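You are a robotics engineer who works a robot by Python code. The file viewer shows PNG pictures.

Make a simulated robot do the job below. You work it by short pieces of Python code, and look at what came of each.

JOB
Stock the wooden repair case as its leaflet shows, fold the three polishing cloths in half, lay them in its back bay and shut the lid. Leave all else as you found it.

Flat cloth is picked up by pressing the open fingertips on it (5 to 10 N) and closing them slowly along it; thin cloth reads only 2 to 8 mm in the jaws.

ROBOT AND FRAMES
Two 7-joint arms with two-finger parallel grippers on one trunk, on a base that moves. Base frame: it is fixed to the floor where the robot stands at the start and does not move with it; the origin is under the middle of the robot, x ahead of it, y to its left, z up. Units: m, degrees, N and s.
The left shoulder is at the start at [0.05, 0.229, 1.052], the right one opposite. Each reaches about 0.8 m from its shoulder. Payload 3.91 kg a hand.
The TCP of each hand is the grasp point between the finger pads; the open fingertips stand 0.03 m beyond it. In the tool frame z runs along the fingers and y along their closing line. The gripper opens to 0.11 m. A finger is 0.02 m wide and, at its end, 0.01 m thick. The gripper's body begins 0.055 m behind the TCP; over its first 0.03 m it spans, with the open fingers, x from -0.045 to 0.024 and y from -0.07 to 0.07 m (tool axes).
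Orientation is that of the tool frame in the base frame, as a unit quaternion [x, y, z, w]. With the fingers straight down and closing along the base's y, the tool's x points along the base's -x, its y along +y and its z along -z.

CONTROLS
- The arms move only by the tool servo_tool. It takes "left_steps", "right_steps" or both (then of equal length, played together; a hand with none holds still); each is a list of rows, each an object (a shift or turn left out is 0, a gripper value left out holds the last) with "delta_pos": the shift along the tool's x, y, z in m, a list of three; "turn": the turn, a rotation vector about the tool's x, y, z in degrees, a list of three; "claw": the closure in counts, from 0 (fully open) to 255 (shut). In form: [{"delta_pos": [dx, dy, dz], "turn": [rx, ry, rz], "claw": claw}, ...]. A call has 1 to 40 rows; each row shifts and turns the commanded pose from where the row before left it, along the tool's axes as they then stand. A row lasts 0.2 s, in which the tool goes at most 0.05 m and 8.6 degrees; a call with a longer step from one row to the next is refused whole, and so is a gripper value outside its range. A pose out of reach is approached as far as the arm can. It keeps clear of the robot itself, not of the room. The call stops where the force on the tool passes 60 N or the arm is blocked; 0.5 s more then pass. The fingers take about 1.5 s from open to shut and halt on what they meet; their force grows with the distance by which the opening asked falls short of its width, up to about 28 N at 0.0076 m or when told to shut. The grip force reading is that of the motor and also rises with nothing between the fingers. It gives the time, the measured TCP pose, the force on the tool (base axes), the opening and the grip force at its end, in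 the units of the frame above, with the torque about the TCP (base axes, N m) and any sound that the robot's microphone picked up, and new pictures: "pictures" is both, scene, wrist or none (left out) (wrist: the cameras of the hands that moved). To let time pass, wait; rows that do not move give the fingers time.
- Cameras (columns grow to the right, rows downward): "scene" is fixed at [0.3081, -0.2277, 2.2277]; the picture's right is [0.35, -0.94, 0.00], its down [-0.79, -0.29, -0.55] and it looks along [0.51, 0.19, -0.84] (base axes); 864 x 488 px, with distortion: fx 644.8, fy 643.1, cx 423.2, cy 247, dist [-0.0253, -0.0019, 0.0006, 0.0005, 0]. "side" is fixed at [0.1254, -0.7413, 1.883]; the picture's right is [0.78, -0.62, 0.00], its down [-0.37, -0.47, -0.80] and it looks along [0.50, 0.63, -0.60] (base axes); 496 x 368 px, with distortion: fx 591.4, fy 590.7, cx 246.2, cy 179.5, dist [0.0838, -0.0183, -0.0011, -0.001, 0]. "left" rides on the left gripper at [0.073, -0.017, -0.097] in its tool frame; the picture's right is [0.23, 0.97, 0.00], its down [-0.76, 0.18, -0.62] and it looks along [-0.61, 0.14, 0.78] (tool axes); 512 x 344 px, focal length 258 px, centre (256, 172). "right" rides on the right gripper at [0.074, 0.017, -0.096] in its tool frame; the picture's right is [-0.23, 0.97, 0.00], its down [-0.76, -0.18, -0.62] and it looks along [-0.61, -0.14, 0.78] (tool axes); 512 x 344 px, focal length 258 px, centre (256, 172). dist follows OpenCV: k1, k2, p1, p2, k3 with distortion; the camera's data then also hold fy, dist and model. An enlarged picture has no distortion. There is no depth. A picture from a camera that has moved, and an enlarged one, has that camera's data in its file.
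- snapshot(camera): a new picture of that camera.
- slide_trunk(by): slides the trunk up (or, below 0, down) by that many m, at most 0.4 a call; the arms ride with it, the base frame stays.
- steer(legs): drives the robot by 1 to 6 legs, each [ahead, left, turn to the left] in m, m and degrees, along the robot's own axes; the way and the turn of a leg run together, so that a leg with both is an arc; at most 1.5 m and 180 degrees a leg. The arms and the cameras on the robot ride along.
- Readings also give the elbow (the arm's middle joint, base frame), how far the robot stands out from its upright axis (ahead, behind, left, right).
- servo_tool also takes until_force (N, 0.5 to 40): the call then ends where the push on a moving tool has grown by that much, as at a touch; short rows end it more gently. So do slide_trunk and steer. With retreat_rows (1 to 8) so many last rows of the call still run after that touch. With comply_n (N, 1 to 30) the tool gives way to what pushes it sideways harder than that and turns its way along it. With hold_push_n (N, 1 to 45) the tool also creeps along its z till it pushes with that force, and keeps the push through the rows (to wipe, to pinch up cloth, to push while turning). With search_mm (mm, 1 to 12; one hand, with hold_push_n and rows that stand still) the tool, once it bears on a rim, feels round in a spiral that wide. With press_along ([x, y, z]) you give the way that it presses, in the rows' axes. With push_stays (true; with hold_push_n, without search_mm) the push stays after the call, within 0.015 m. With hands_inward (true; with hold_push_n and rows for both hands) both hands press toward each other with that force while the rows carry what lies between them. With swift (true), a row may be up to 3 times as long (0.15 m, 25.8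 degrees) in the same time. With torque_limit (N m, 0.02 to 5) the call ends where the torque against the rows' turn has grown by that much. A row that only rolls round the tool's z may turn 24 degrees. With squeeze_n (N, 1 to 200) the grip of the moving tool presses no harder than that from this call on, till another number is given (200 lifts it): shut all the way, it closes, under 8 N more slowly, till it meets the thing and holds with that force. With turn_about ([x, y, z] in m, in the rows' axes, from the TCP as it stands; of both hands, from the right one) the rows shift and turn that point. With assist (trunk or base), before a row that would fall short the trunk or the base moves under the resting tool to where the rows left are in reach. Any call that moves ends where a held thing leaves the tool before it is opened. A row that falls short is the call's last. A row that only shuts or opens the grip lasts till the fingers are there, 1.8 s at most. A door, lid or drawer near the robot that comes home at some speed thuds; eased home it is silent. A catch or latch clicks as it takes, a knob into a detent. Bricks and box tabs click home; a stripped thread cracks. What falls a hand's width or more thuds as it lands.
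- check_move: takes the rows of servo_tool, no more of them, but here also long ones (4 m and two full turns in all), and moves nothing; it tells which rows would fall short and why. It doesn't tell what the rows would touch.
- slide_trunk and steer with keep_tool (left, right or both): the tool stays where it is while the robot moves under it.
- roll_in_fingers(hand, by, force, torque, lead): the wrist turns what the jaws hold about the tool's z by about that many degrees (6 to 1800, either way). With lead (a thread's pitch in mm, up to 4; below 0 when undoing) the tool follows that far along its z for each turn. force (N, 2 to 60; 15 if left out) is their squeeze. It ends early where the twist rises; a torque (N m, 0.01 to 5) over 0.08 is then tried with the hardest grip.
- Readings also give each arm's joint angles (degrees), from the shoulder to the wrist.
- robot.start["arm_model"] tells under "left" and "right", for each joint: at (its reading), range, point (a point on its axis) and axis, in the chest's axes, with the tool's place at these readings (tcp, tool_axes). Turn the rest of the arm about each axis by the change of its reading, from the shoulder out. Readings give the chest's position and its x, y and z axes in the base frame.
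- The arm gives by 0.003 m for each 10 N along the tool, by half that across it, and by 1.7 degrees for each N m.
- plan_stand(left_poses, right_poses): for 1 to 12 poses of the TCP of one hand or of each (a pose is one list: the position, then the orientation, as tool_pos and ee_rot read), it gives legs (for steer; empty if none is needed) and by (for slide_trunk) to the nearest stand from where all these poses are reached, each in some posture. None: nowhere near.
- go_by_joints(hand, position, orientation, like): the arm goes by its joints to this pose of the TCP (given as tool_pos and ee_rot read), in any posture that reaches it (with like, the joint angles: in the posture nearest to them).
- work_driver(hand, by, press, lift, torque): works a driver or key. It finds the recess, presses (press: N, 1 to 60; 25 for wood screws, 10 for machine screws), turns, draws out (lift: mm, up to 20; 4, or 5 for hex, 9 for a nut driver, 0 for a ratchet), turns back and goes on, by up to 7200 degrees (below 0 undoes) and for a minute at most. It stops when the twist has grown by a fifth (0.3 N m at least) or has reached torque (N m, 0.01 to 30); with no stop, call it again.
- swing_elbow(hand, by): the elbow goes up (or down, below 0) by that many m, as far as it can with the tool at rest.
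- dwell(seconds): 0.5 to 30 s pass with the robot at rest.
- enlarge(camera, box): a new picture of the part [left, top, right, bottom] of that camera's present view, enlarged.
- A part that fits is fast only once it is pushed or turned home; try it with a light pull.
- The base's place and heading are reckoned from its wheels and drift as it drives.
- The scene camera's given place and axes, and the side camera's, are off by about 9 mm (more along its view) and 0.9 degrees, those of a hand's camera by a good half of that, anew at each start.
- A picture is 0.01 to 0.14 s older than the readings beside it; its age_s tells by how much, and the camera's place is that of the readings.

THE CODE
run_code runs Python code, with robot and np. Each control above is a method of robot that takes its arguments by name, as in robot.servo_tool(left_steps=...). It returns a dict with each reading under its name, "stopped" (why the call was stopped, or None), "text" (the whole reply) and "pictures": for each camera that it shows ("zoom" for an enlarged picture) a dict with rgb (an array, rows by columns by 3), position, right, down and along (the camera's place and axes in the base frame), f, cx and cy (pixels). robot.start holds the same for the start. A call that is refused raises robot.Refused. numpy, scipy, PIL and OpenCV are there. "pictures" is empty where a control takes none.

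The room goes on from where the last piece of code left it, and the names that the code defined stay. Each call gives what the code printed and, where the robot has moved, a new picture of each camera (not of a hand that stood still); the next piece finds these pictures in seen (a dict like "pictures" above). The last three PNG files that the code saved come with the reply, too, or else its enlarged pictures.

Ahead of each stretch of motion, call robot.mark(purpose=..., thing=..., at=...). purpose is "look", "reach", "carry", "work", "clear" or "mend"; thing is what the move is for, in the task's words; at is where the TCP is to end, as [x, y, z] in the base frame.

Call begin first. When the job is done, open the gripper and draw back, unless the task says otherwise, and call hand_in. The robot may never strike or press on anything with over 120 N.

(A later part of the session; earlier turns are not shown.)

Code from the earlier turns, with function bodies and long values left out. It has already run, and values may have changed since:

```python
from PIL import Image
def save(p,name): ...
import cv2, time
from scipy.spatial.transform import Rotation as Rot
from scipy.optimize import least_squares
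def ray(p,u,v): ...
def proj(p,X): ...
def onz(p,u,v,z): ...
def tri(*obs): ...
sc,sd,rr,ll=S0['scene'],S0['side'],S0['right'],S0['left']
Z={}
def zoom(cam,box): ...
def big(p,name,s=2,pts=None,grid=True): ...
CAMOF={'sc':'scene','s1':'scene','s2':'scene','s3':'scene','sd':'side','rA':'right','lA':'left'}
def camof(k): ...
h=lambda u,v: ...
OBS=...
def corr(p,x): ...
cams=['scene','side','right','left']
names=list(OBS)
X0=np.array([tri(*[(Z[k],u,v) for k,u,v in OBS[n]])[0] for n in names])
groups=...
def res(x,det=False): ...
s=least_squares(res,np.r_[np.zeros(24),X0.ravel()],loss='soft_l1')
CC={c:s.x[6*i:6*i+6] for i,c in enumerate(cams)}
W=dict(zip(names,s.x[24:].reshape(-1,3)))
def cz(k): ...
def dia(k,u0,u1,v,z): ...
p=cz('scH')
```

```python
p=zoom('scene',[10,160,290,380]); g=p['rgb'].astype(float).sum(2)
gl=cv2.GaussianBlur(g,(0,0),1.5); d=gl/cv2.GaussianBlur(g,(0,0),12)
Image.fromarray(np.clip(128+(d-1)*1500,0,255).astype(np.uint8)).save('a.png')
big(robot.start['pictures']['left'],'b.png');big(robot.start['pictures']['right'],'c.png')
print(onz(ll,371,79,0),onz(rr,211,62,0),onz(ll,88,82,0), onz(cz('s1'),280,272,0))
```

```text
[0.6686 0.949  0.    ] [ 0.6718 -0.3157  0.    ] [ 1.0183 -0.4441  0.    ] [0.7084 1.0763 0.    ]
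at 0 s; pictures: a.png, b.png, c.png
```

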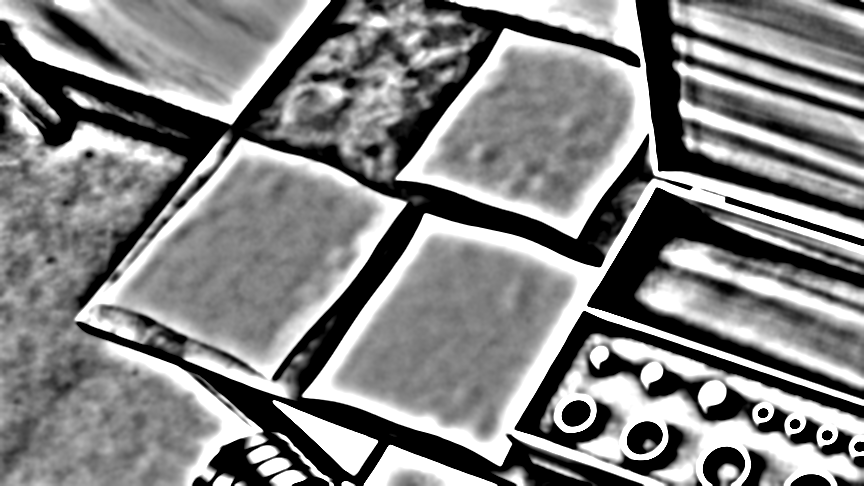

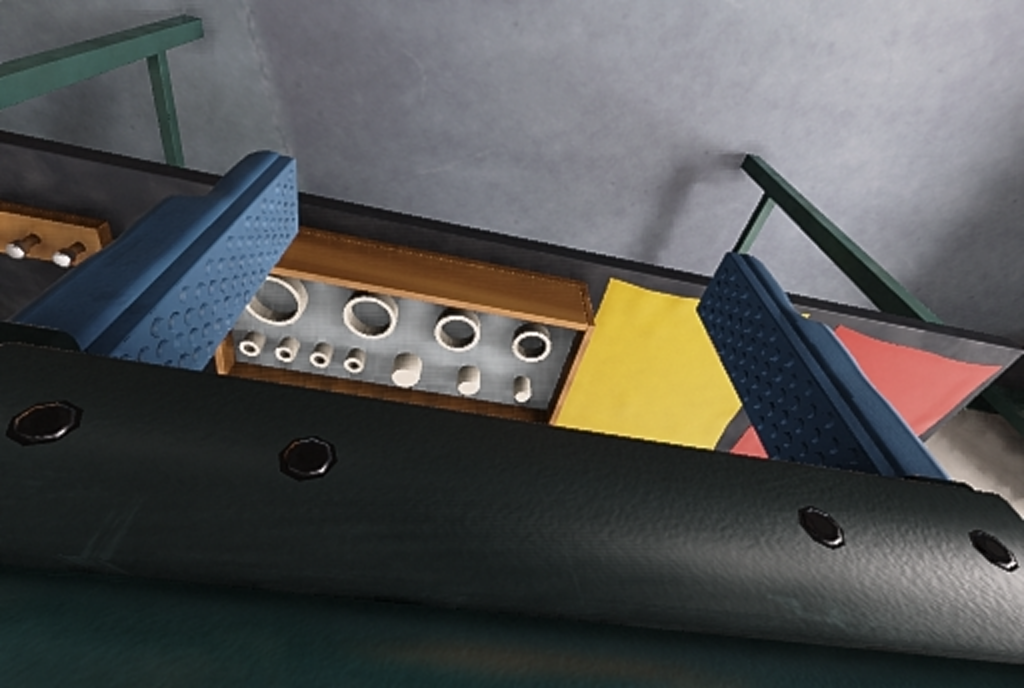

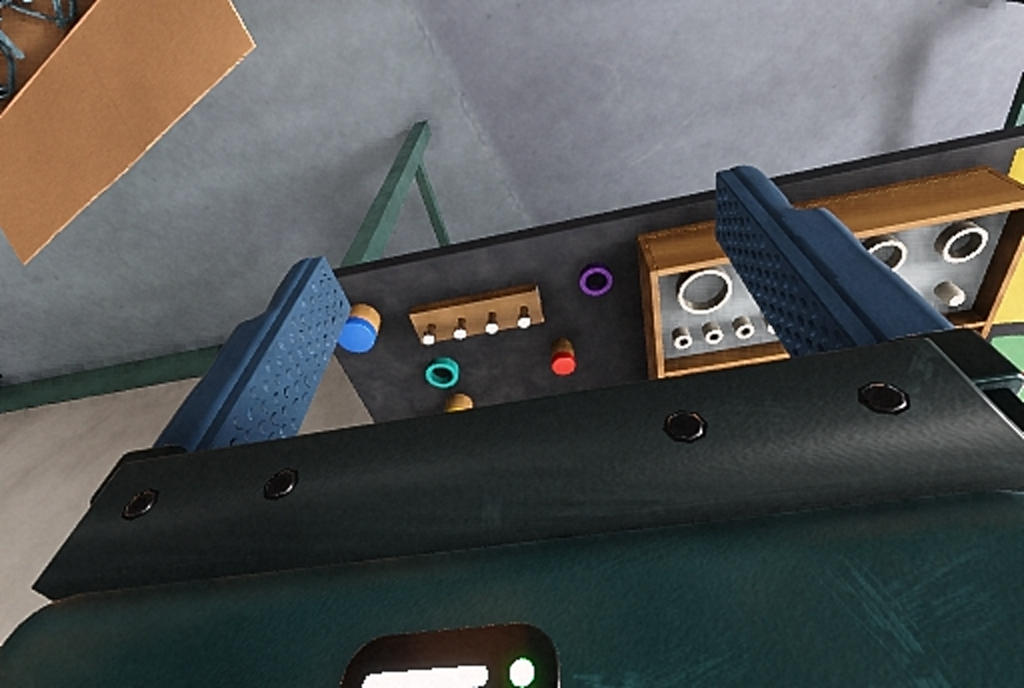

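```python
AM=robot.start['arm_model']
def fk(hand,q,full=False):
    m=AM[hand];R=np.eye(3);t=np.zeros(3);pts=[];axs=[]
    for i in range(7):
        a=np.array(m['axis'][i]);a=a/np.linalg.norm(a);p=np.array(m['point'][i])
        pts.append(R@p+t);axs.append(R@a)
        Ri=Rot.from_rotvec(a*np.radians(q[i]-m['at'][i])).as_matrix()
        t=R@(p-Ri@p)+t;R=R@Ri
    P=R@np.array(m['tcp'])+t;T=R@np.array(m['tool_axes']).T
    return (P,T,np.array(pts),np.array(axs)) if full else (P,T)
def ik(hand,P,T,q0,chest,wmid=0.02,it=60):
    rg=np.array(AM[hand]['range']);mid=rg.mean(1);hw=(rg[:,1]-rg[:,0])/2;q=np.array(q0,float);P=np.array(P)-chest
    for k in range(it):
        p,t,pts,axs=fk(hand,q,True)
        e=np.r_[P-p,0.3*Rot.from_matrix(T@t.T).as_rotvec()]
        J=np.vstack([np.cross(axs,p-pts).T,0.3*axs.T])
        Ji=J.T@np.linalg.inv(J@J.T+1e-4*np.eye(6))
        g=-((q-mid)/hw)**3*wmid*5*(k<it-10)
        dq=Ji@e+(np.eye(7)-Ji@J)@g
        dq*=min(1,0.3/(np.abs(dq).max()+1e-9))
        q=np.clip(q+np.degrees(dq),rg[:,0],rg[:,1])
    p,t,pts,axs=fk(hand,q,True)
    err=np.linalg.norm(P-p)+0.3*Rot.from_matrix(T@t.T).magnitude()
    return q,err,float(np.min(np.minimum(q-rg[:,0],rg[:,1]-q))),pts[3]+chest
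DOWN=np.array([[-1,0,0],[0,1,0],[0,0,-1.]])
def ori(yaw=0,pitch=0,roll=0):
    # yaw about base z; pitch>0 tips the fingers forward (+x); roll>0 tips them to +y
    return Rot.from_euler('x',roll,degrees=True).as_matrix()@Rot.from_euler('y',-pitch,degrees=True).as_matrix()@Rot.from_euler('z',yaw,degrees=True).as_matrix()@DOWN
tg={'purple':(.6985,.012,.842),'teal':(.809,-.223,.842),'green':(.919,-.042,.865),'yellow':(.88,-.219,.865),'blue':(.696,-.301,.865),'pin1':(.716,-.083,.87),'pin4':(.717,-.208,.87),'peg1':(.76,.394,.9),'cup1':(.694,.388,.92),'cup1h':(.694,.388,1.0),'so4':(.761,.1,.93),'cup4':(.696,.126,.92)}
for base in [(.33,.15,1.052),(.33,.15,1.15),(.36,.17,1.15),(.36,.17,1.22)]:
  for yaw in (0,30,90):
    out=[]
    for n,P in tg.items():
        q,e,m,el=ik('right',P,ori(yaw),[60,40,-50,70,0,60,0],np.array(base)); out.append(f"{n}:{m:.0f}{'!' if e>.002 else ''}")
    print(base,yaw,' '.join(out))
rng=np.random.default_rng(0)
rg=np.array(AM['right']['range'])
for i in range(12):
    q,e,m,el=ik('right',tg['purple'],ori(0),rng.uniform(rg[:,0],rg[:,1]),np.array([.36,.17,1.15]),it=150)
    if e<.002: print(q.round(0),round(m),el)
q,e,m,el=ik('right',tg['purple'],ori(0),AM['right']['at'],np.array([.36,.17,1.15]),it=150);print('from start',q.round(0),e,m,el)
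```

```text
(0.33, 0.15, 1.052) 0 purple:20 teal:21 green:19 yellow:20 blue:35 pin1:17 pin4:16 peg1:0! cup1:0! cup1h:0! so4:18 cup4:21
(0.33, 0.15, 1.052) 30 purple:22 teal:29 green:24 yellow:4 blue:4 pin1:22 pin4:22 peg1:0! cup1:0! cup1h:0! so4:22 cup4:24
(0.33, 0.15, 1.052) 90 purple:6 teal:27 green:32 yellow:27 blue:24 pin1:21 pin4:21 peg1:0! cup1:0! cup1h:0! so4:18 cup4:9
(0.33, 0.15, 1.15) 0 purple:18 teal:29 green:25 yellow:28 blue:30 pin1:22 pin4:27 peg1:0! cup1:0! cup1h:0! so4:20 cup4:20
(0.33, 0.15, 1.15) 30 purple:27 teal:39 green:31 yellow:3 blue:0! pin1:26 pin4:31 peg1:0! cup1:0! cup1h:0! so4:26 cup4:26
(0.33, 0.15, 1.15) 90 purple:0! teal:38 green:40 yellow:37 blue:38 pin1:21 pin4:31 peg1:0! cup1:0! cup1h:0! so4:6 cup4:0!
(0.36, 0.17, 1.15) 0 purple:18 teal:30 green:25 yellow:28 blue:31 pin1:20 pin4:25 peg1:0! cup1:0! cup1h:0! so4:20 cup4:21
(0.36, 0.17, 1.15) 30 purple:20 teal:39 green:32 yellow:0! blue:0! pin1:20 pin4:27 peg1:0! cup1:0! cup1h:0! so4:26 cup4:25
(0.36, 0.17, 1.15) 90 purple:0! teal:38 green:40 yellow:36 blue:35 pin1:20 pin4:27 peg1:0! cup1:0! cup1h:0! so4:1 cup4:0!
(0.36, 0.17, 1.22) 0 purple:17 teal:35 green:29 yellow:34 blue:19 pin1:25 pin4:33 peg1:0! cup1:0! cup1h:0! so4:18 cup4:15
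(0.36, 0.17, 1.22) 30 purple:27 teal:46 green:37 yellow:43 blue:0 pin1:25 pin4:33 peg1:0! cup1:0! cup1h:0! so4:27 cup4:25
(0.36, 0.17, 1.22) 90 purple:2 teal:46 green:40 yellow:44 blue:41 pin1:23 pin4:33 peg1:0! cup1:0! cup1h:0! so4:0! cup4:0!
[  76.   47.  -99.  124. -109.   80. -100.] 20 [ 0.6266 -0.2738  1.0914]
[  76.   47.  -99.  124. -109.   80. -100.] 20 [ 0.6271 -0.2737  1.0927]
from start [  77.   47. -100.  124. -109.   79. -100.] 3.4954102703618215e-16 19.524315823273284 [ 0.6277 -0.2735  1.0942]
at 0 s; pictures: none, as the robot has not moved
```

```python
def best(hand,P,T,chest,seeds):
    b=None
    for q0 in seeds:
        q,e,m,el=ik(hand,P,T,q0,np.array(chest),it=50)
        sc_=m if e<.002 else -e*1000
        if b is None or sc_>b[0]: b=(sc_,q,el)
    return b
SR=[[76,47,-99,110,-109,80,-100],[90,0,-90,50,-90,85,-130]]
t=time.time()
tg2={k:tg[k] for k in('green','yellow','blue','pin4','cup1','cup1h','so4')};tg2['peg2']=(.76,.332,.9);tg2['peg1']=tg['peg1']
for base in [(.36,.22,1.15),(.36,.26,1.15),(.36,.30,1.15),(.40,.26,1.15),(.40,.30,1.15),(.40,.26,1.08),(.40,.26,1.22)]:
  for yaw in (0,45,90):
    print(base,yaw,' '.join(f"{n}:{best('right',P,ori(yaw),base,SR)[0]:.0f}" for n,P in tg2.items()))
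print(time.time()-t)
```

```text
(0.36, 0.22, 1.15) 0 green:25 yellow:4 blue:0 pin4:18 cup1:8 cup1h:8 so4:31 peg2:18 peg1:6
(0.36, 0.22, 1.15) 45 green:-103 yellow:-214 blue:-237 pin4:-141 cup1:8 cup1h:8 so4:22 peg2:18 peg1:6
(0.36, 0.22, 1.15) 90 green:-338 yellow:-449 blue:-472 pin4:-376 cup1:-12 cup1h:-14 so4:-118 peg2:-65 peg1:-83
(0.36, 0.26, 1.15) 0 green:20 yellow:-18 blue:-43 pin4:10 cup1:15 cup1h:16 so4:28 peg2:25 peg1:14
(0.36, 0.26, 1.15) 45 green:-130 yellow:-253 blue:-279 pin4:-183 cup1:15 cup1h:16 so4:18 peg2:25 peg1:13
(0.36, 0.26, 1.15) 90 green:-366 yellow:-488 blue:-514 pin4:-418 cup1:0 cup1h:-5 so4:-143 peg2:-62 peg1:-70
(0.36, 0.3, 1.15) 0 green:14 yellow:-60 blue:-86 pin4:2 cup1:22 cup1h:23 so4:27 peg2:32 peg1:21
(0.36, 0.3, 1.15) 45 green:-160 yellow:-295 blue:-321 pin4:-224 cup1:22 cup1h:23 so4:12 peg2:32 peg1:21
(0.36, 0.3, 1.15) 90 green:-396 yellow:-531 blue:-557 pin4:-460 cup1:1 cup1h:0 so4:-173 peg2:-63 peg1:-63
(0.4, 0.26, 1.15) 0 green:26 yellow:1 blue:-46 pin4:11 cup1:14 cup1h:15 so4:20 peg2:25 peg1:14
(0.4, 0.26, 1.15) 45 green:-98 yellow:-229 blue:-281 pin4:-180 cup1:14 cup1h:15 so4:20 peg2:25 peg1:14
(0.4, 0.26, 1.15) 90 green:-333 yellow:-465 blue:-516 pin4:-416 cup1:7 cup1h:6 so4:-111 peg2:-21 peg1:-28
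(0.4, 0.3, 1.15) 0 green:20 yellow:-34 blue:-89 pin4:2 cup1:21 cup1h:22 so4:18 peg2:33 peg1:21
(0.4, 0.3, 1.15) 45 green:-129 yellow:-270 blue:-323 pin4:-223 cup1:21 cup1h:22 so4:17 peg2:33 peg1:21
(0.4, 0.3, 1.15) 90 green:-364 yellow:-505 blue:-559 pin4:-459 cup1:9 cup1h:7 so4:-145 peg2:-23 peg1:-22
(0.4, 0.26, 1.08) 0 green:27 yellow:2 blue:-49 pin4:9 cup1:15 cup1h:16 so4:20 peg2:26 peg1:15
(0.4, 0.26, 1.08) 45 green:-95 yellow:-226 blue:-283 pin4:-186 cup1:15 cup1h:16 so4:20 peg2:26 peg1:15
(0.4, 0.26, 1.08) 90 green:-331 yellow:-462 blue:-519 pin4:-422 cup1:6 cup1h:4 so4:-111 peg2:-23 peg1:-29
(0.4, 0.26, 1.22) 0 green:25 yellow:-4 blue:-44 pin4:12 cup1:14 cup1h:14 so4:23 peg2:25 peg1:13
(0.4, 0.26, 1.22) 45 green:-104 yellow:-238 blue:-279 pin4:-172 cup1:13 cup1h:14 so4:23 peg2:24 peg1:13
(0.4, 0.26, 1.22) 90 green:-339 yellow:-474 blue:-514 pin4:-407 cup1:7 cup1h:7 so4:-95 peg2:-22 peg1:-33
6.093707799911499
at 0 s; pictures: none, as the robot has not moved
```

```python
def rot(a,th):
    K=np.array([[0,-a[2],a[1]],[a[2],0,-a[0]],[-a[1],a[0],0]]);return np.eye(3)+np.sin(th)*K+(1-np.cos(th))*K@K
def sp1(a,u,v):
    u=u-a*(a@u);v=v-a*(a@v);return np.arctan2(a@np.cross(u,v),u@v)
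def dec3(A,R):
    a1,a2,a3=A;v=R@a3;c=a1@a2;out=[]
    al=(c*(a2@a3)-a1@v)/(c*c-1);be=(c*(a1@v)-a2@a3)/(c*c-1);n=np.cross(a1,a2)
    g=(1-al*al-be*be-2*al*be*c)/(n@n)
    if g<0: return out
    for sg in(1,-1):
        z=al*a1+be*a2+sg*np.sqrt(g)*n
        t2=sp1(a2,a3,z);t1=sp1(a1,z,v)
        R3=(rot(a1,t1)@rot(a2,t2)).T@R;u=np.cross(a3,a2)
        out.append(np.array([t1,t2,sp1(a3,u,R3@u)]))
    return out
def allik(hand,P,T,chest,n=36):
    m=AM[hand];A=np.array(m['axis']);A=A/np.linalg.norm(A,axis=1)[:,None];pt=np.array(m['point']);at=np.array(m['at']);rg=np.array(m['range'])
    S,E,Wr=pt[1],pt[3],pt[5];T0=np.array(m['tool_axes']).T;Rt=T@T0.T
    Wd=np.array(P)-chest-Rt@(np.array(m['tcp'])-Wr);d=np.linalg.norm(Wd-S)
    q4s=np.linspace(rg[3,0],rg[3,1],143)
    if 'tab' not in m: m['tab']=np.array([np.linalg.norm(E+rot(A[3],np.radians(q-at[3]))@(Wr-E)-S) for q in q4s])
    ds=m['tab']
    if d>ds.max() or d<ds.min(): return []
    q4=np.interp(-d,-ds,q4s);R4=rot(A[3],np.radians(q4-at[3]));w=E+R4@(Wr-E)-S;u=(Wd-S)/d;w=w/np.linalg.norm(w)
    ax=np.cross(w,u);R0=rot(ax/np.linalg.norm(ax),np.arccos(np.clip(w@u,-1,1)));out=[]
    for ps in np.linspace(0,2*np.pi,n,endpoint=False):
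        R3=rot(u,ps)@R0
        for a in dec3(A[:3],R3):
            qa=(np.degrees(a)+at[:3]+180)%360-180
            if np.any(qa<rg[:3,0]) or np.any(qa>rg[:3,1]): continue
            for b in dec3(A[4:],(R3@R4).T@Rt):
                q=np.r_[qa,q4,(np.degrees(b)+at[4:]+180)%360-180]
                mg=np.min(np.minimum(q-rg[:,0],rg[:,1]-q))
                if mg>=0: out.append((mg,q,S+R3@(E-S)+chest))
    return sorted(out,key=lambda o:-o[0])
def bm(hand,P,T,chest,f=lambda o:o[2][2]>.97):
    o=[o for o in allik(hand,P,T,np.array(chest)) if f(o)]
    return o[0] if o else (-1,np.zeros(7),np.zeros(3))
t=time.time()
for base in [(.36,.22,1.15),(.36,.26,1.15),(.40,.24,1.15),(.40,.28,1.15),(.40,.24,1.07),(.40,.24,1.22)]:
  for yaw in (-45,0,45,90):
    print(base,yaw,' '.join(f"{n}:{bm('right',P,ori(yaw),base)[0]:.0f}" for n,P in tg2.items()))
print(time.time()-t)
for n,P in tg.items():
    for yaw in (0,45):
        o=bm('right',P,ori(yaw),(.38,.24,1.15));print(n,yaw,round(o[0]),o[1].round(0),o[2].round(2))
```

```text
(0.36, 0.22, 1.15) -45 green:39 yellow:39 blue:43 pin4:33 cup1:9 cup1h:9 so4:31 peg2:18 peg1:6
(0.36, 0.22, 1.15) 0 green:39 yellow:39 blue:43 pin4:33 cup1:9 cup1h:9 so4:31 peg2:18 peg1:6
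(0.36, 0.22, 1.15) 45 green:39 yellow:39 blue:43 pin4:33 cup1:9 cup1h:9 so4:31 peg2:18 peg1:6
(0.36, 0.22, 1.15) 90 green:39 yellow:39 blue:43 pin4:33 cup1:9 cup1h:9 so4:31 peg2:18 peg1:6
(0.36, 0.26, 1.15) -45 green:41 yellow:41 blue:50 pin4:38 cup1:16 cup1h:16 so4:28 peg2:26 peg1:14
(0.36, 0.26, 1.15) 0 green:41 yellow:41 blue:50 pin4:38 cup1:16 cup1h:16 so4:28 peg2:26 peg1:14
(0.36, 0.26, 1.15) 45 green:41 yellow:41 blue:50 pin4:38 cup1:16 cup1h:16 so4:28 peg2:26 peg1:14
(0.36, 0.26, 1.15) 90 green:41 yellow:41 blue:50 pin4:38 cup1:16 cup1h:16 so4:28 peg2:26 peg1:14
(0.4, 0.24, 1.15) -45 green:39 yellow:41 blue:40 pin4:28 cup1:12 cup1h:12 so4:21 peg2:23 peg1:11
(0.4, 0.24, 1.15) 0 green:39 yellow:41 blue:40 pin4:28 cup1:12 cup1h:12 so4:21 peg2:23 peg1:11
(0.4, 0.24, 1.15) 45 green:39 yellow:41 blue:40 pin4:28 cup1:12 cup1h:12 so4:21 peg2:23 peg1:11
(0.4, 0.24, 1.15) 90 green:39 yellow:41 blue:40 pin4:28 cup1:12 cup1h:12 so4:21 peg2:23 peg1:11
(0.4, 0.28, 1.15) -45 green:38 yellow:38 blue:46 pin4:34 cup1:19 cup1h:19 so4:19 peg2:29 peg1:19
(0.4, 0.28, 1.15) 0 green:38 yellow:38 blue:46 pin4:34 cup1:19 cup1h:19 so4:19 peg2:29 peg1:19
(0.4, 0.28, 1.15) 45 green:38 yellow:38 blue:46 pin4:34 cup1:19 cup1h:19 so4:19 peg2:29 peg1:19
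(0.4, 0.28, 1.15) 90 green:38 yellow:38 blue:46 pin4:34 cup1:19 cup1h:19 so4:19 peg2:29 peg1:19
(0.4, 0.24, 1.07) -45 green:36 yellow:31 blue:38 pin4:25 cup1:12 cup1h:12 so4:21 peg2:23 peg1:11
(0.4, 0.24, 1.07) 0 green:36 yellow:31 blue:38 pin4:25 cup1:12 cup1h:12 so4:21 peg2:23 peg1:11
(0.4, 0.24, 1.07) 45 green:36 yellow:31 blue:38 pin4:25 cup1:12 cup1h:12 so4:21 peg2:23 peg1:11
(0.4, 0.24, 1.07) 90 green:36 yellow:31 blue:38 pin4:25 cup1:12 cup1h:12 so4:21 peg2:23 peg1:11
(0.4, 0.24, 1.22) -45 green:46 yellow:48 blue:46 pin4:34 cup1:12 cup1h:11 so4:24 peg2:23 peg1:11
(0.4, 0.24, 1.22) 0 green:46 yellow:48 blue:46 pin4:34 cup1:12 cup1h:11 so4:24 peg2:23 peg1:11
(0.4, 0.24, 1.22) 45 green:46 yellow:48 blue:46 pin4:34 cup1:12 cup1h:11 so4:24 peg2:23 peg1:11
(0.4, 0.24, 1.22) 90 green:46 yellow:48 blue:46 pin4:34 cup1:12 cup1h:11 so4:24 peg2:23 peg1:11
4.691322326660156
purple 0 14 [  99.   58. -127.  130.   74.  -65.   75.] [ 0.61 -0.24  1.16]
purple 45 14 [  99.   58. -127.  130.   74.  -65.   30.] [ 0.61 -0.24  1.16]
teal 0 41 [ 70.  74. -87.  90.  85. -74.  16.] [ 0.53 -0.28  1.12]
teal 45 41 [ 70.  74. -87.  90.  85. -74. -29.] [ 0.53 -0.28  1.12]
green 0 37 [ 83.  44. -97.  77.  88. -78.  34.] [ 0.67 -0.19  1.12]
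green 45 37 [ 83.  44. -97.  77.  88. -78. -11.] [ 0.67 -0.19  1.12]
yellow 0 39 [ 83.  62. -97.  73.  91. -76.  11.] [ 0.59 -0.25  1.13]
yellow 45 39 [ 83.  62. -97.  73.  91. -76. -34.] [ 0.59 -0.25  1.13]
blue 0 44 [ 12. 102. -41. 100.  97. -60.   3.] [ 0.43 -0.3   1.2 ]
blue 45 44 [ 12. 102. -41. 100.  97. -60. -42.] [ 0.43 -0.3   1.2 ]
pin1 0 18 [-42. 128.   9. 126.  93. -43.  52.] [ 0.57 -0.23  1.28]
pin1 45 18 [-42. 128.   9. 126.  93. -43.   7.] [ 0.57 -0.23  1.28]
pin4 0 31 [-22. 111. -10. 113.  98. -52.  22.] [ 0.49 -0.28  1.24]
pin4 45 31 [-23. 111. -10. 113.  98. -52. -23.] [ 0.49 -0.28  1.24]
peg1 0 11 [ 77. -12. -87.  75.  76. -92.  86.] [0.72 0.1  1.08]
peg1 45 11 [ 77. -12. -87.  75.  76. -92.  41.] [0.72 0.1  1.08]
cup1 0 12 [ 79. -11. -88.  89.  79. -94. 100.] [0.73 0.09 1.09]
cup1 45 12 [ 79. -11. -88.  89.  79. -94.  55.] [0.73 0.09 1.09]
cup1h 0 12 [101. -11. -92.  89. 101. -86. 100.] [0.73 0.09 1.21]
cup1h 45 12 [101. -11. -92.  89. 101. -86.  55.] [0.73 0.09 1.21]
so4 0 25 [ 105.   40. -114.  119.   94.  -73.   76.] [ 0.67 -0.17  1.21]
so4 45 25 [ 105.   40. -114.  119.   94.  -73.   31.] [ 0.67 -0.17  1.21]
cup4 0 14 [ 117.   30. -126.  130.   95.  -59.   91.] [ 0.68 -0.13  1.26]
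cup4 45 14 [ 117.   30. -126.  130.   95.  -59.   46.] [ 0.68 -0.13  1.26]
at 0 s; pictures: none, as the robot has not moved
```

```python
ST={}
def upd(r):
    for k,v in r.items():
        if k not in('pictures','text'): ST[k]=v
    return r
upd(robot.start)
def pose(hand): return np.array(ST[hand+'_tool_pos'],float),Rot.from_quat(ST[hand+'_ee_rot']).as_matrix()
robot.mark(purpose='reach',thing='kit parts and repair case',at=[0.796,0.23,1.364])
r=upd(robot.slide_trunk(by=0.10)); print(r['stopped'])
r=upd(robot.steer(legs=[[0.379,0.2586,0.2]])); print(r['text'])
```

```text
None
time: 4.9
left_tool_pos: [0.8074, 0.5663, 1.3123]
left_ee_rot: [-0.005, 1.0, -0.002, 0.002]
left_wrist_force: [0.1, 0.0, 0.1]
left_wrist_torque: [0.0, 0.01, 0.0]
left_width: 0.1099
left_grasp_force: 0.1
left_joint angles: [-23.5, 146.2, 43.3, 68.8, 136.9, -108.9, 20.7]
left_elbow: [0.5399, 0.65, 1.3891]
right_tool_pos: [0.7896, 0.2332, 1.3644]
right_ee_rot: [-0.003, 1.0, 0.001, 0.005]
right_wrist_force: [0.1, 0.0, -0.1]
right_wrist_torque: [-0.01, 0.01, 0.01]
right_width: 0.1099
right_grasp_force: 0.0
right_joint angles: [147.8, -0.4, -115.4, 45.2, -32.5, 115.0, -134.6]
right_elbow: [0.597, 0.0509, 1.4099]
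trunk travel left (down, up): [-0.372, 0.131]
robot x, y, heading: [0.3724, 0.256, 0.1]
stands out: [0.48, 0.3, 0.46, 0.3]
chest position: [0.3733, 0.2586, 1.1521]
chest axes: [[1.0, 0.0059, -0.0002], [-0.0059, 1.0, -0.0002], [0.0002, 0.0002, 1.0]]
at 5 s; pictures: scene, right, left, side
```

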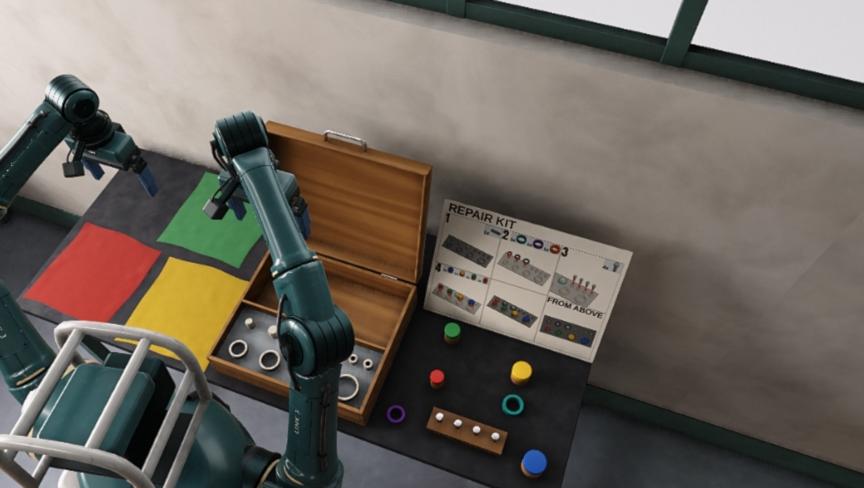

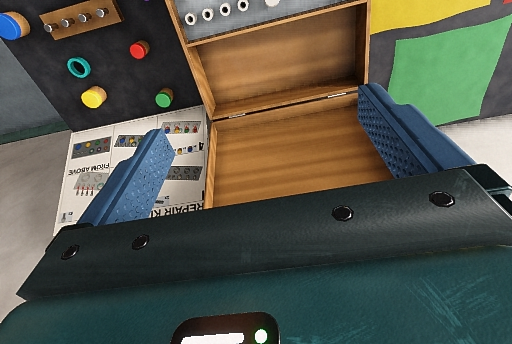

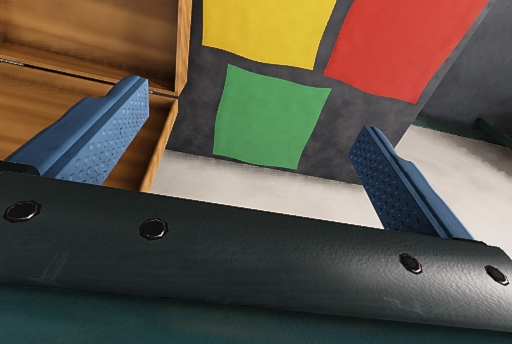

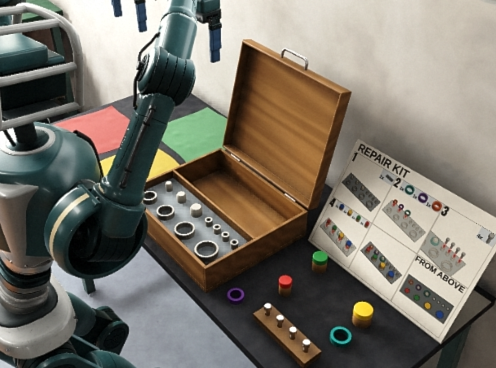

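```python
Z['r1']=seen['right'];Z['l1']=seen['left']
Z['r1z']=zoom('right',[0,0,280,150]);Z['l1z']=zoom('left',[150,0,430,188]);Z['r1y']=zoom('right',[170,0,512,160])
big(Z['r1z'],'a.png');big(Z['l1z'],'b.png');big(Z['r1y'],'c.png')
CH=np.array(ST['chest position'])
HC={}
for hd in('left','right'):
    P,T=pose(hd);p=seen[hd];HC[hd]=dict(pos=T.T@(p['position']-P),R=T.T@np.array([p['right'],p['down'],p['along']]).T);print(HC[hd])
def camat(hd,P,T):
    R=T@HC[hd]['R'];return dict(position=P+T@HC[hd]['pos'],right=R[:,0],down=R[:,1],along=R[:,2],f=258.5,cx=256,cy=172)
tgts=np.array([[1.07,.42,.815],[1.07,.25,.815],[1.07,.06,.815],[1.07,-.15,.815],[1.07,-.36,.815],[1.15,.3,.815],[.99,.3,.815]])
out=[]
for yaw in(-30,-45,-60,-75,-90,-110):
 for pitch in(0,15,30,45,60):
  for roll in(-15,-30,-45,-60):
    T=ori(yaw,pitch,roll)
    for cp in([1.03,.66,1.0],[1.0,.66,.98],[1.03,.62,1.03]):
        P=np.array(cp)-T@HC['left']['pos'];uv=proj(camat('left',P,T),tgts)
        ok=np.all((uv[:,1]>5)&(uv[:,1]<190)&(uv[:,0]>150)&(uv[:,0]<360))
        if ok:
            o=bm('left',P,T,CH)
            if o[0]>=0: out.append((o[0],yaw,pitch,roll,cp,P,o[1].round(0),o[2].round(2)))
for o in sorted(out,key=lambda o:-o[0])[:15]: print(o)
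```

```text
{'pos': array([ 0.0739, -0.0173, -0.0984]), 'R': array([[ 0.2273, -0.7603, -0.6085],
       [ 0.9738,  0.1776,  0.1418],
       [ 0.0004, -0.6249,  0.7808]])}
{'pos': array([ 0.0747,  0.0173, -0.0967]), 'R': array([[-0.2262, -0.7616, -0.6074],
       [ 0.9741, -0.1762, -0.1419],
       [ 0.0011, -0.6237,  0.7817]])}
(np.float64(44.53563761189036), -110, 15, -45, [1.0, 0.66, 0.98], array([1.0167, 0.5379, 0.9644]), array([ 79.,  41., -79.,  47., -54.,  70.,  72.]), array([0.67, 0.68, 1.11]))
(np.float64(25.876404549049365), -90, 15, -45, [1.0, 0.66, 0.98], array([1.0421, 0.5437, 0.9682]), array([  89.,   31., -109.,   28.,  -25.,   72.,   79.]), array([0.7 , 0.63, 1.14]))
(np.float64(24.395418544824956), -110, 15, -45, [1.03, 0.66, 1.0], array([1.0467, 0.5379, 0.9844]), array([  91.,   30., -110.,   26.,  -25.,   73.,   61.]), array([0.7 , 0.62, 1.15]))
at 5 s; pictures: a.png, b.png, c.png
```

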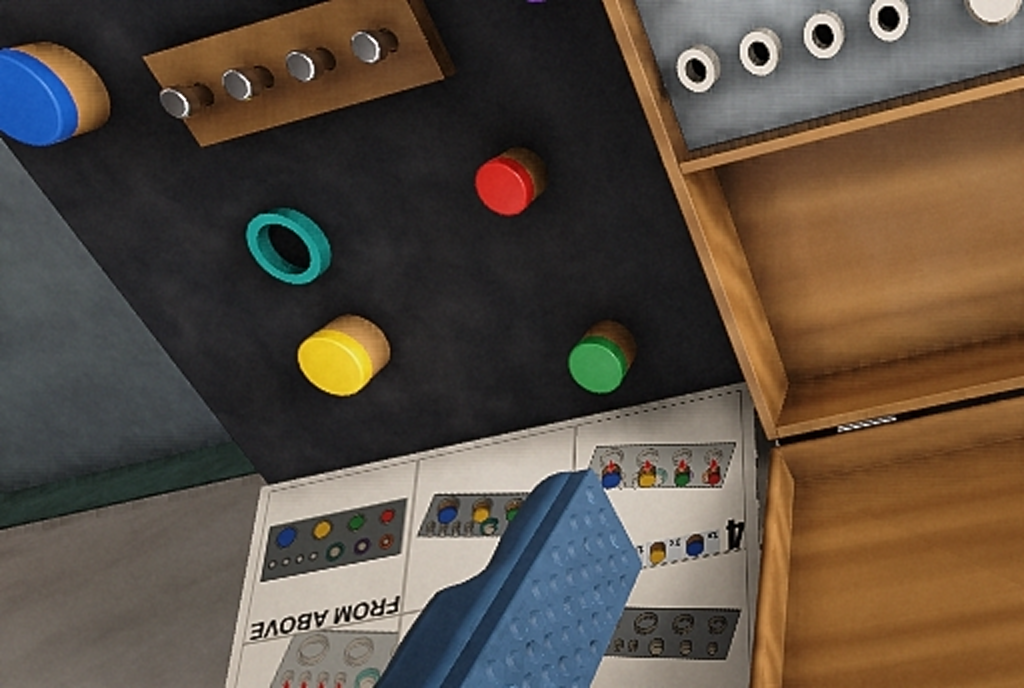

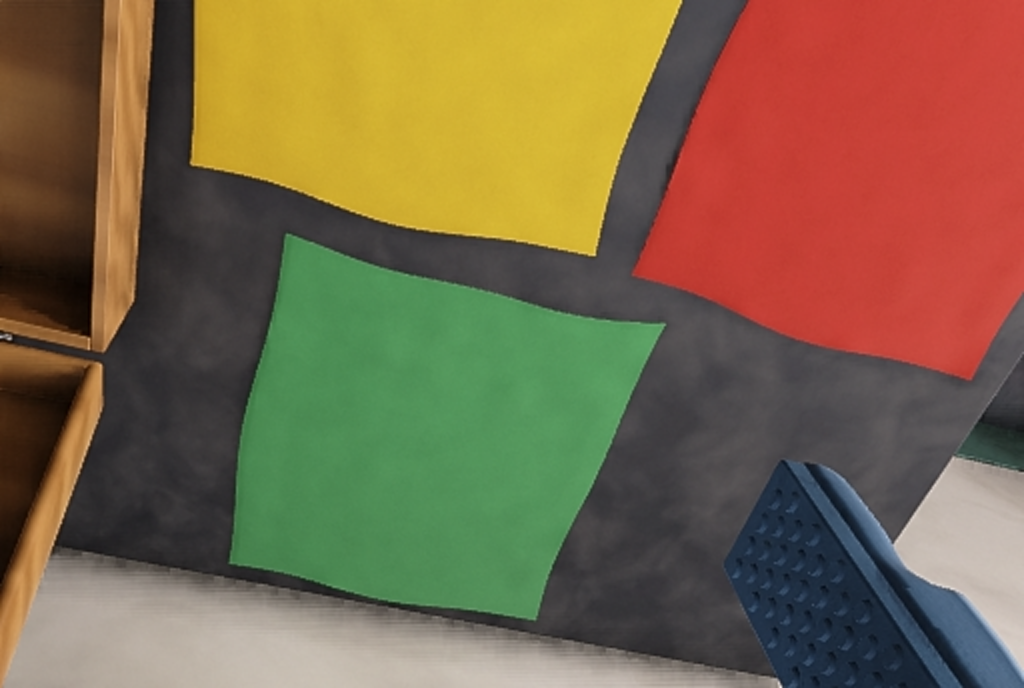

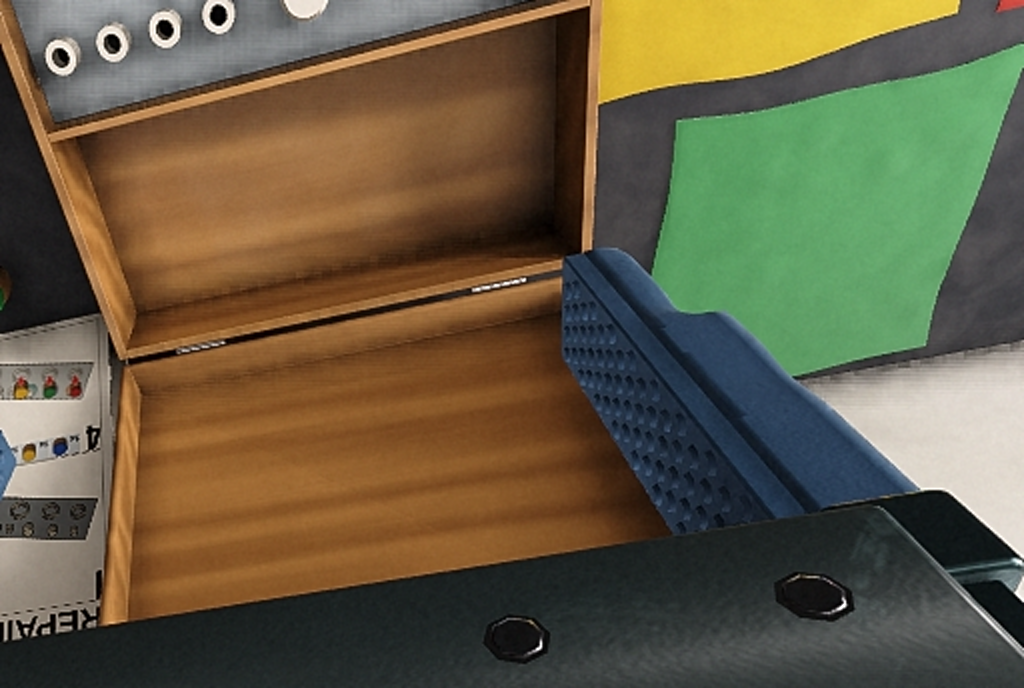

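```python
def show(hand,n,P,T,ch):
    for sg in(1,-1):
        o=bm(hand,P,T,ch,lambda o:o[2][2]>.99 and o[1][5]*sg>0);print(hand,n,sg,round(o[0]),o[1].round(0),o[2].round(2))
for n,ch,x,yc,z in [('yellow',(.38,.42,1.15),.757,.59,.84),('bay',(.38,.35,1.15),.83,.254,.87),('bayhi',(.38,.35,1.15),.94,.254,1.0),('green',(.43,.6,1.15),1.03,.65,.84),('red',(.38,.62,1.15),.765,.87,.84)]:
    show('left',n,(x,yc+.08,z),ori(-90),ch);show('right',n,(x,yc-.08,z),ori(90),ch)
show('left','look',[1.03,.56,.975],ori(-110,15,-45),CH)
```

```text
left yellow 1 26 [  55.   60.  -72.  118. -111.   87.  146.] [0.57 0.91 1.06]
left yellow -1 26 [ 55.  60. -72. 118.  69. -87. -34.] [0.57 0.91 1.06]
right yellow 1 3 [ 113.  -20. -138.   86.  -52.   42.  169.] [0.7  0.31 1.25]
right yellow -1 23 [ 71.  -0. -91.  86.  71. -88.  -3.] [0.72 0.21 1.05]
left bay 1 13 [ 108.   -1. -132.   85.  -62.   53.  159.] [0.73 0.56 1.23]
left bay -1 33 [  85.   10. -100.   85.   86.  -79.  -15.] [0.74 0.61 1.12]
right bay 1 22 [  75.   43.  -87.  102. -103.   86.  150.] [ 0.66 -0.07  1.09]
right bay -1 37 [  85.   42. -100.  102.   83.  -78.  -29.] [ 0.67 -0.07  1.13]
left bayhi 1 23 [ 96.  -0. -93.  51. -84.  91. 142.] [0.74 0.56 1.18]
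left bayhi -1 23 [ 96.  -0. -93.  51.  96. -91. -38.] [0.74 0.56 1.18]
right bayhi 1 31 [ 109.   27. -116.   73.  -68.   80.  130.] [ 0.7  -0.    1.24]
right bayhi -1 31 [ 109.   27. -116.   73.  112.  -80.  -50.] [ 0.7  -0.    1.24]
left green 1 37 [ 80.  14. -95.  49. -92.  78. 126.] [0.78 0.88 1.09]
left green -1 37 [ 80.  14. -95.  49.  88. -78. -54.] [0.78 0.88 1.09]
right green 1 19 [  77.   -4.  -87.   32. -100.   81.  126.] [0.78 0.41 1.08]
right green -1 19 [ 77.  -4. -87.  32.  80. -81. -54.] [0.78 0.41 1.08]
left red 1 31 [  56.   70.  -73.  113. -106.   80.  132.] [0.53 1.13 1.09]
left red -1 31 [ 56.  70. -73. 113.  74. -80. -48.] [0.53 1.13 1.09]
right red 1 5 [  60.  -17.  -77.   65. -125.   96.  167.] [0.68 0.5  1.01]
right red -1 7 [ 71. -16. -91.  65.  72. -86.  -8.] [0.71 0.5  1.05]
left look 1 32 [  91.   36. -111.   34.  -25.   70.   60.] [0.69 0.65 1.15]
left look -1 32 [  75.   34.  -53.   34.  105.  -81. -111.] [0.68 0.65 1.09]
at 5 s; pictures: none, as the robot has not moved
```

```python
from scipy.spatial.transform import Slerp
def dense(P0,T0,wps,blend=0.03):
    Ps=[np.array(P0,float)]+[np.array(w[0],float) for w in wps];Ts=[T0]+[w[1] for w in wps]
    L=[max(np.linalg.norm(Ps[i+1]-Ps[i]),Rot.from_matrix(Ts[i].T@Ts[i+1]).magnitude()*0.335,1e-5) for i in range(len(wps))]
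    s=np.r_[0,np.cumsum(L)];u=np.linspace(0,s[-1],400)
    P=np.stack([np.interp(u,s,[p[k] for p in Ps]) for k in range(3)],1)
    for i in range(1,len(wps)):
        b=min(blend,.45*L[i-1],.45*L[i]);m=(u>s[i]-b)&(u<s[i]+b);t=((u[m]-s[i]+b)/(2*b))[:,None]
        A=Ps[i]+(Ps[i-1]-Ps[i])*b/L[i-1];B=Ps[i]+(Ps[i+1]-Ps[i])*b/L[i]
        P[m]=(1-t)**2*A+2*t*(1-t)*Ps[i]+t*t*B
    return u,P,Slerp(s,Rot.from_matrix(np.array(Ts)))
def prof(n):
    w=np.ones(n)
    if n>=4: w[0]=w[-1]=.5
    if n>=8: w[0]=w[-1]=.35;w[1]=w[-2]=.75
    return np.cumsum(w)/w.sum(),1/w.sum()
def sample(D,n):
    u,P,S=D;f=np.clip(prof(n)[0],0,1)*u[-1]
    return [(np.array([np.interp(x,u,P[:,k]) for k in range(3)]),S(min(x,S.times[-1])).as_matrix()) for x in f]
def torows(P0,T0,poses,claw=None):
    rows=[]
    for i,(P,T) in enumerate(poses):
        d={'delta_pos':[float(v) for v in T0.T@(P-P0)],'turn':[float(v) for v in np.degrees(Rot.from_matrix(T0.T@T).as_rotvec())]}
        if claw is not None: d['claw']=int(claw)
        rows.append(d);P0,T0=P,T
    return rows
def nrows(D,step):
    n=1
    while prof(n)[1]*D[0][-1]>step: n+=1
    return n
def rows_for(hand,wps,step=.045,claw=None,n=None,blend=.03):
    P0,T0=pose(hand);D=dense(P0,T0,wps,blend);n=n or nrows(D,step)
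    return torows(P0,T0,sample(D,n),claw)
def brief(r,hands=('left','right')):
    s=f"t={r.get('time')} stopped={r['stopped']}"
    for hd in hands:
        if hd+'_tool_pos' in r: s+=f"\n {hd} {np.array(r[hd+'_tool_pos'])} q{r[hd+'_ee_rot']} F{r[hd+'_wrist_force']} w={r[hd+'_width']} g={r[hd+'_grasp_force']} j={np.round(r[hd+'_joint angles'])}"
    known=('time','left_','right_','trunk travel','robot x','stands out','chest ')
    ex=[l for l in r['text'].split('\n') if not l.startswith(known)]
    print(s,*ex,sep='\n  ')
def go(hand,wps,step=.045,claw=None,blend=.03,n=None,**kw):
    r=upd(robot.servo_tool(**{hand+'_steps':rows_for(hand,wps,step,claw,n,blend)},**kw));brief(r,(hand,));return r
def go2(wl,wr,step=.045,cl=None,cr=None,blend=.03,n=None,**kw):
    n=n or max(nrows(dense(*pose('left'),wl,blend),step),nrows(dense(*pose('right'),wr,blend),step))
    r=upd(robot.servo_tool(left_steps=rows_for('left',wl,claw=cl,n=n,blend=blend),right_steps=rows_for('right',wr,claw=cr,n=n,blend=blend),**kw));brief(r);return r
def chk(hand,wps,**k): print(robot.check_move(**{hand+'_steps':rows_for(hand,wps,**k)})['text'])
LOOK=([1.035,.57,.98],ori(-110,15,-45))
chk('left',[([.93,.62,1.13],ori(-65,8,-20)),LOOK],blend=.1)
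```

```text
left hand would fall short: row 14, 15, 16, 17 (row 14: joint 1, 5 at its end (1 is at the shoulder); short by 0.003 m and 1.0 degrees; another posture of the arm reaches the last pose; with assist the robot looks for a place from which the rows are in reach)
at 5 s; pictures: scene, side
```

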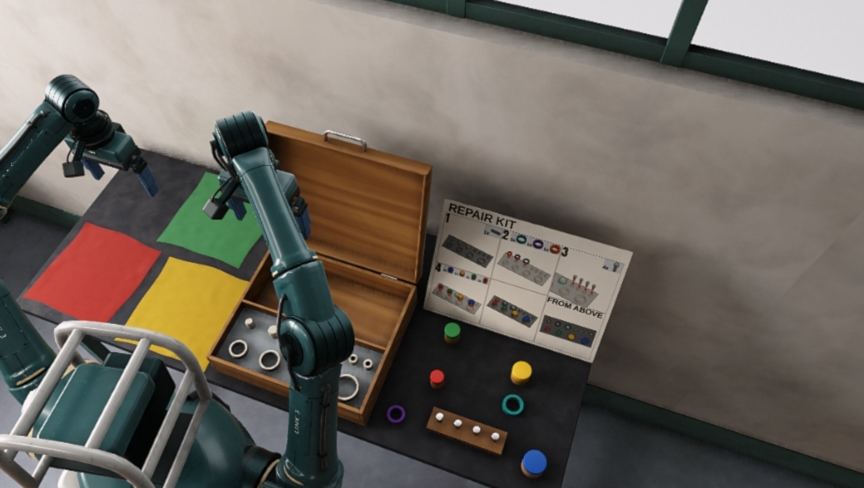

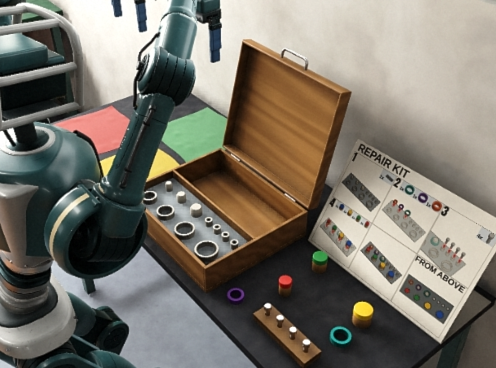

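```python
def jpath(hand,q1,n=10):
    q0=np.array(ST[hand+'_joint angles']);ch=np.array(ST['chest position'])
    for f in np.linspace(0,1,n+1):
        P,T,pts,_=fk(hand,q0+(np.array(q1)-q0)*f,True);print(round(f,1),(P+ch).round(3),'z-axis',T[:,2].round(2),'elb',(pts[3]+ch).round(2),'wr',(pts[5]+ch).round(2))
o=bm('left',*LOOK,CH,lambda o:o[2][2]>1.08 and o[1][5]<0);print(o);jpath('left',o[1]);qL=o[1]
for P in ([.80,-.22,.98],[.70,.012,.98]):
    o=bm('right',P,ori(0),CH,lambda o:o[2][2]>1.08 and o[1][5]<0 and o[1][0]>50);print(o);jpath('right',o[1])
```

```text
(np.float64(24.74522064428493), array([  73.7365,   27.9948,  -31.5042,   26.7452,   84.4384,  -88.4411, -113.8467]), array([0.6956, 0.6239, 1.0904]))
0.0 [0.809 0.564 1.313] z-axis [ 0.01 -0.   -1.  ] elb [0.54 0.65 1.39] wr [0.81 0.56 1.5 ]
0.1 [0.788 0.68  1.337] z-axis [ 0.2  -0.1  -0.97] elb [0.49 0.7  1.37] wr [0.75 0.7  1.52]
0.2 [0.755 0.786 1.325] z-axis [ 0.36 -0.17 -0.92] elb [0.45 0.74 1.33] wr [0.69 0.82 1.5 ]
0.3 [0.728 0.87  1.275] z-axis [ 0.47 -0.24 -0.85] elb [0.43 0.78 1.27] wr [0.64 0.92 1.44]
0.4 [0.72  0.923 1.198] z-axis [ 0.54 -0.32 -0.78] elb [0.43 0.79 1.21] wr [0.62 0.98 1.35]
0.5 [0.74  0.938 1.111] z-axis [ 0.57 -0.41 -0.71] elb [0.45 0.8  1.15] wr [0.63 1.01 1.25]
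0.6 [0.786 0.914 1.031] z-axis [ 0.56 -0.5  -0.66] elb [0.49 0.79 1.1 ] wr [0.68 1.01 1.16]
0.7 [0.851 0.857 0.973] z-axis [ 0.51 -0.59 -0.62] elb [0.54 0.76 1.07] wr [0.75 0.97 1.09]
0.8 [0.922 0.774 0.946] z-axis [ 0.43 -0.67 -0.61] elb [0.59 0.73 1.05] wr [0.84 0.9  1.06]
0.9 [0.986 0.675 0.95 ] z-axis [ 0.34 -0.7  -0.63] elb [0.65 0.68 1.06] wr [0.92 0.81 1.07]
1.0 [1.035 0.57  0.98 ] z-axis [ 0.26 -0.68 -0.68] elb [0.7  0.62 1.09] wr [0.99 0.7  1.11]
(np.float64(27.195754870626047), array([ 115.0151,   77.5317, -116.5148,   92.0743,   95.1654,  -87.8042,   13.2168]), array([ 0.5036, -0.2692,  1.1797]))
0.0 [0.79  0.231 1.364] z-axis [ 0.01  0.   -1.  ] elb [0.6  0.05 1.41] wr [0.79 0.23 1.55]
0.1 [0.824 0.258 1.364] z-axis [ 0.02  0.44 -0.9 ] elb [0.61 0.01 1.4 ] wr [0.82 0.17 1.53]
0.2 [0.862 0.268 1.39 ] z-axis [ 0.07  0.79 -0.61] elb [ 0.62 -0.03  1.38] wr [0.85 0.12 1.51]
0.3 [0.911 0.244 1.428] z-axis [ 0.22  0.95 -0.24] elb [ 0.63 -0.07  1.36] wr [0.87 0.06 1.47]
0.4 [0.971 0.178 1.45 ] z-axis [0.47 0.88 0.09] elb [ 0.63 -0.11  1.34] wr [0.88 0.01 1.43]
0.5 [1.029 0.081 1.435] z-axis [0.74 0.63 0.23] elb [ 0.62 -0.15  1.31] wr [ 0.89 -0.04  1.39]
0.6 [ 1.065 -0.029  1.371] z-axis [0.95 0.29 0.13] elb [ 0.61 -0.18  1.29] wr [ 0.88 -0.08  1.35]
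0.7 [ 1.061 -0.128  1.268] z-axis [ 0.99 -0.01 -0.17] elb [ 0.59 -0.21  1.26] wr [ 0.87 -0.13  1.3 ]
0.8 [ 1.01  -0.195  1.148] z-axis [ 0.81 -0.17 -0.56] elb [ 0.57 -0.24  1.23] wr [ 0.86 -0.16  1.25]
0.9 [ 0.917 -0.223  1.044] z-axis [ 0.45 -0.16 -0.88] elb [ 0.54 -0.26  1.2 ] wr [ 0.83 -0.19  1.21]
1.0 [ 0.8  -0.22  0.98] z-axis [-0. -0. -1.] elb [ 0.5  -0.27  1.18] wr [ 0.8  -0.22  1.17]
(np.float64(10.53620710341545), array([ 125.0941,   64.409 , -125.0619,  133.4638,   98.7493,  -78.2361,   63.6211]), array([ 0.5515, -0.2429,  1.2281]))
0.0 [0.79  0.231 1.364] z-axis [ 0.01  0.   -1.  ] elb [0.6  0.05 1.41] wr [0.79 0.23 1.55]
0.1 [0.806 0.269 1.343] z-axis [-0.03  0.36 -0.93] elb [0.61 0.01 1.4 ] wr [0.81 0.2  1.52]
0.2 [0.818 0.299 1.343] z-axis [-0.06  0.68 -0.73] elb [ 0.61 -0.02  1.39] wr [0.83 0.17 1.48]
0.3 [0.839 0.31  1.356] z-axis [-0.    0.9  -0.45] elb [ 0.62 -0.05  1.38] wr [0.84 0.14 1.44]
0.4 [0.874 0.296 1.363] z-axis [ 0.17  0.97 -0.18] elb [ 0.62 -0.09  1.36] wr [0.84 0.11 1.4 ]
0.5 [0.916 0.259 1.346] z-axis [ 0.42  0.91 -0.03] elb [ 0.62 -0.12  1.34] wr [0.84 0.09 1.35]
0.6 [0.949 0.206 1.293] z-axis [ 0.67  0.74 -0.08] elb [ 0.61 -0.15  1.32] wr [0.82 0.07 1.31]
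0.7 [0.951 0.147 1.209] z-axis [ 0.79  0.53 -0.31] elb [ 0.6  -0.18  1.3 ] wr [0.8  0.05 1.27]
0.8 [0.907 0.093 1.111] z-axis [ 0.71  0.33 -0.62] elb [ 0.59 -0.2   1.28] wr [0.77 0.03 1.23]
0.9 [0.819 0.049 1.027] z-axis [ 0.42  0.15 -0.89] elb [ 0.57 -0.22  1.25] wr [0.74 0.02 1.2 ]
1.0 [0.7   0.012 0.98 ] z-axis [-0. -0. -1.] elb [ 0.55 -0.24  1.23] wr [0.7  0.01 1.17]
at 5 s; pictures: none, as the robot has not moved
```

```python
def quat(T): return [float(v) for v in Rot.from_matrix(T).as_quat()]
robot.mark(purpose='look',thing='orange ring, behind the case and leaflet',at=LOOK[0])
try:
    r=upd(robot.go_by_joints(hand='left',position=LOOK[0],orientation=quat(LOOK[1]),like=[float(v) for v in qL]));brief(r)
except robot.Refused as e: print('REF',e)
```

```text
t=9.7 stopped=None
 left [1.0355 0.5704 0.9804] q[0.721, 0.567, -0.12, 0.379] F[-0.1, 0.2, 0.6] w=0.1099 g=0.1 j=[  75.   27.  -30.   24.   82.  -89. -115.]
 right [0.7897 0.2334 1.3645] q[-0.003, 1.0, 0.001, 0.005] F[0.0, 0.1, 0.0] w=0.1099 g=0.0 j=[ 148.   -0. -115.   45.  -32.  115. -135.]
at 10 s; pictures: scene, left, side
```

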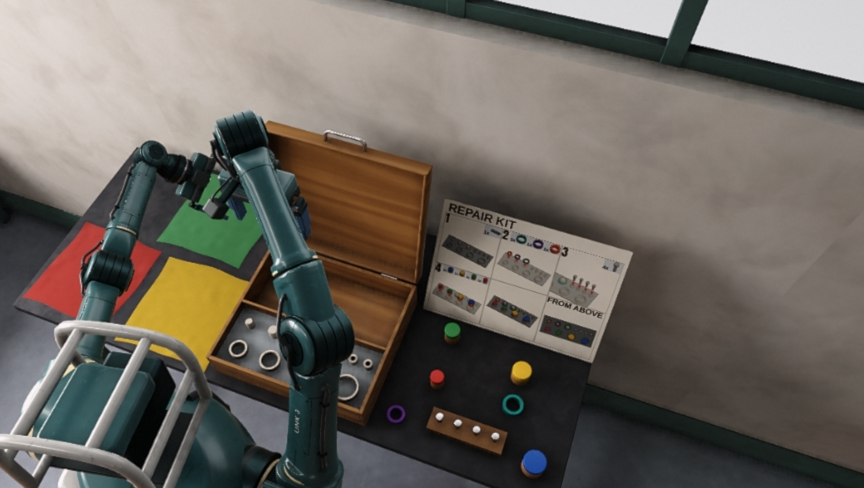

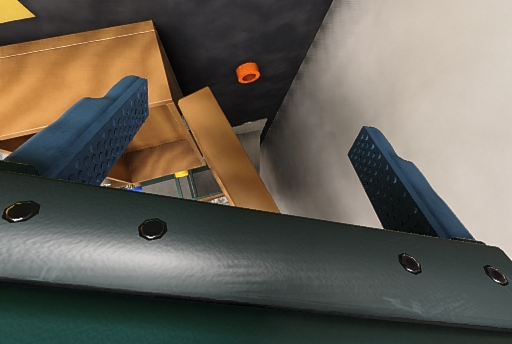

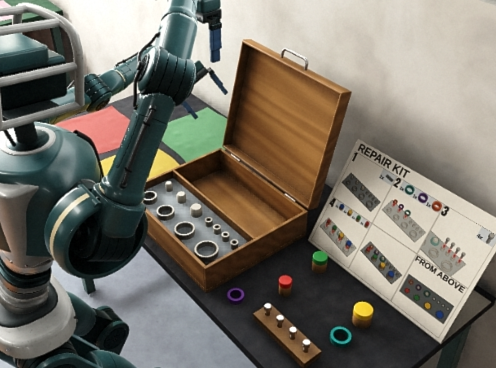

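```python
Z['l2']=seen['left'];Z['l2z']=zoom('left',[130,0,340,150]);big(Z['l2z'],'a.png')
Z['l2y']=zoom('left',[205,45,290,102]);big(Z['l2y'],'b.png')
p=corr(Z['l2'],np.zeros(6))
print(onz(p,248,73,.816),onz(p,152,20,.811),onz(p,332,0,.811),onz(p,267,120,.811))
```

```text
[1.0912 0.3421 0.816 ] [0.9919 0.4661 0.811 ] [1.1785 0.4514 0.811 ] [1.1594 0.082  0.811 ]
at 10 s; pictures: a.png, b.png
```

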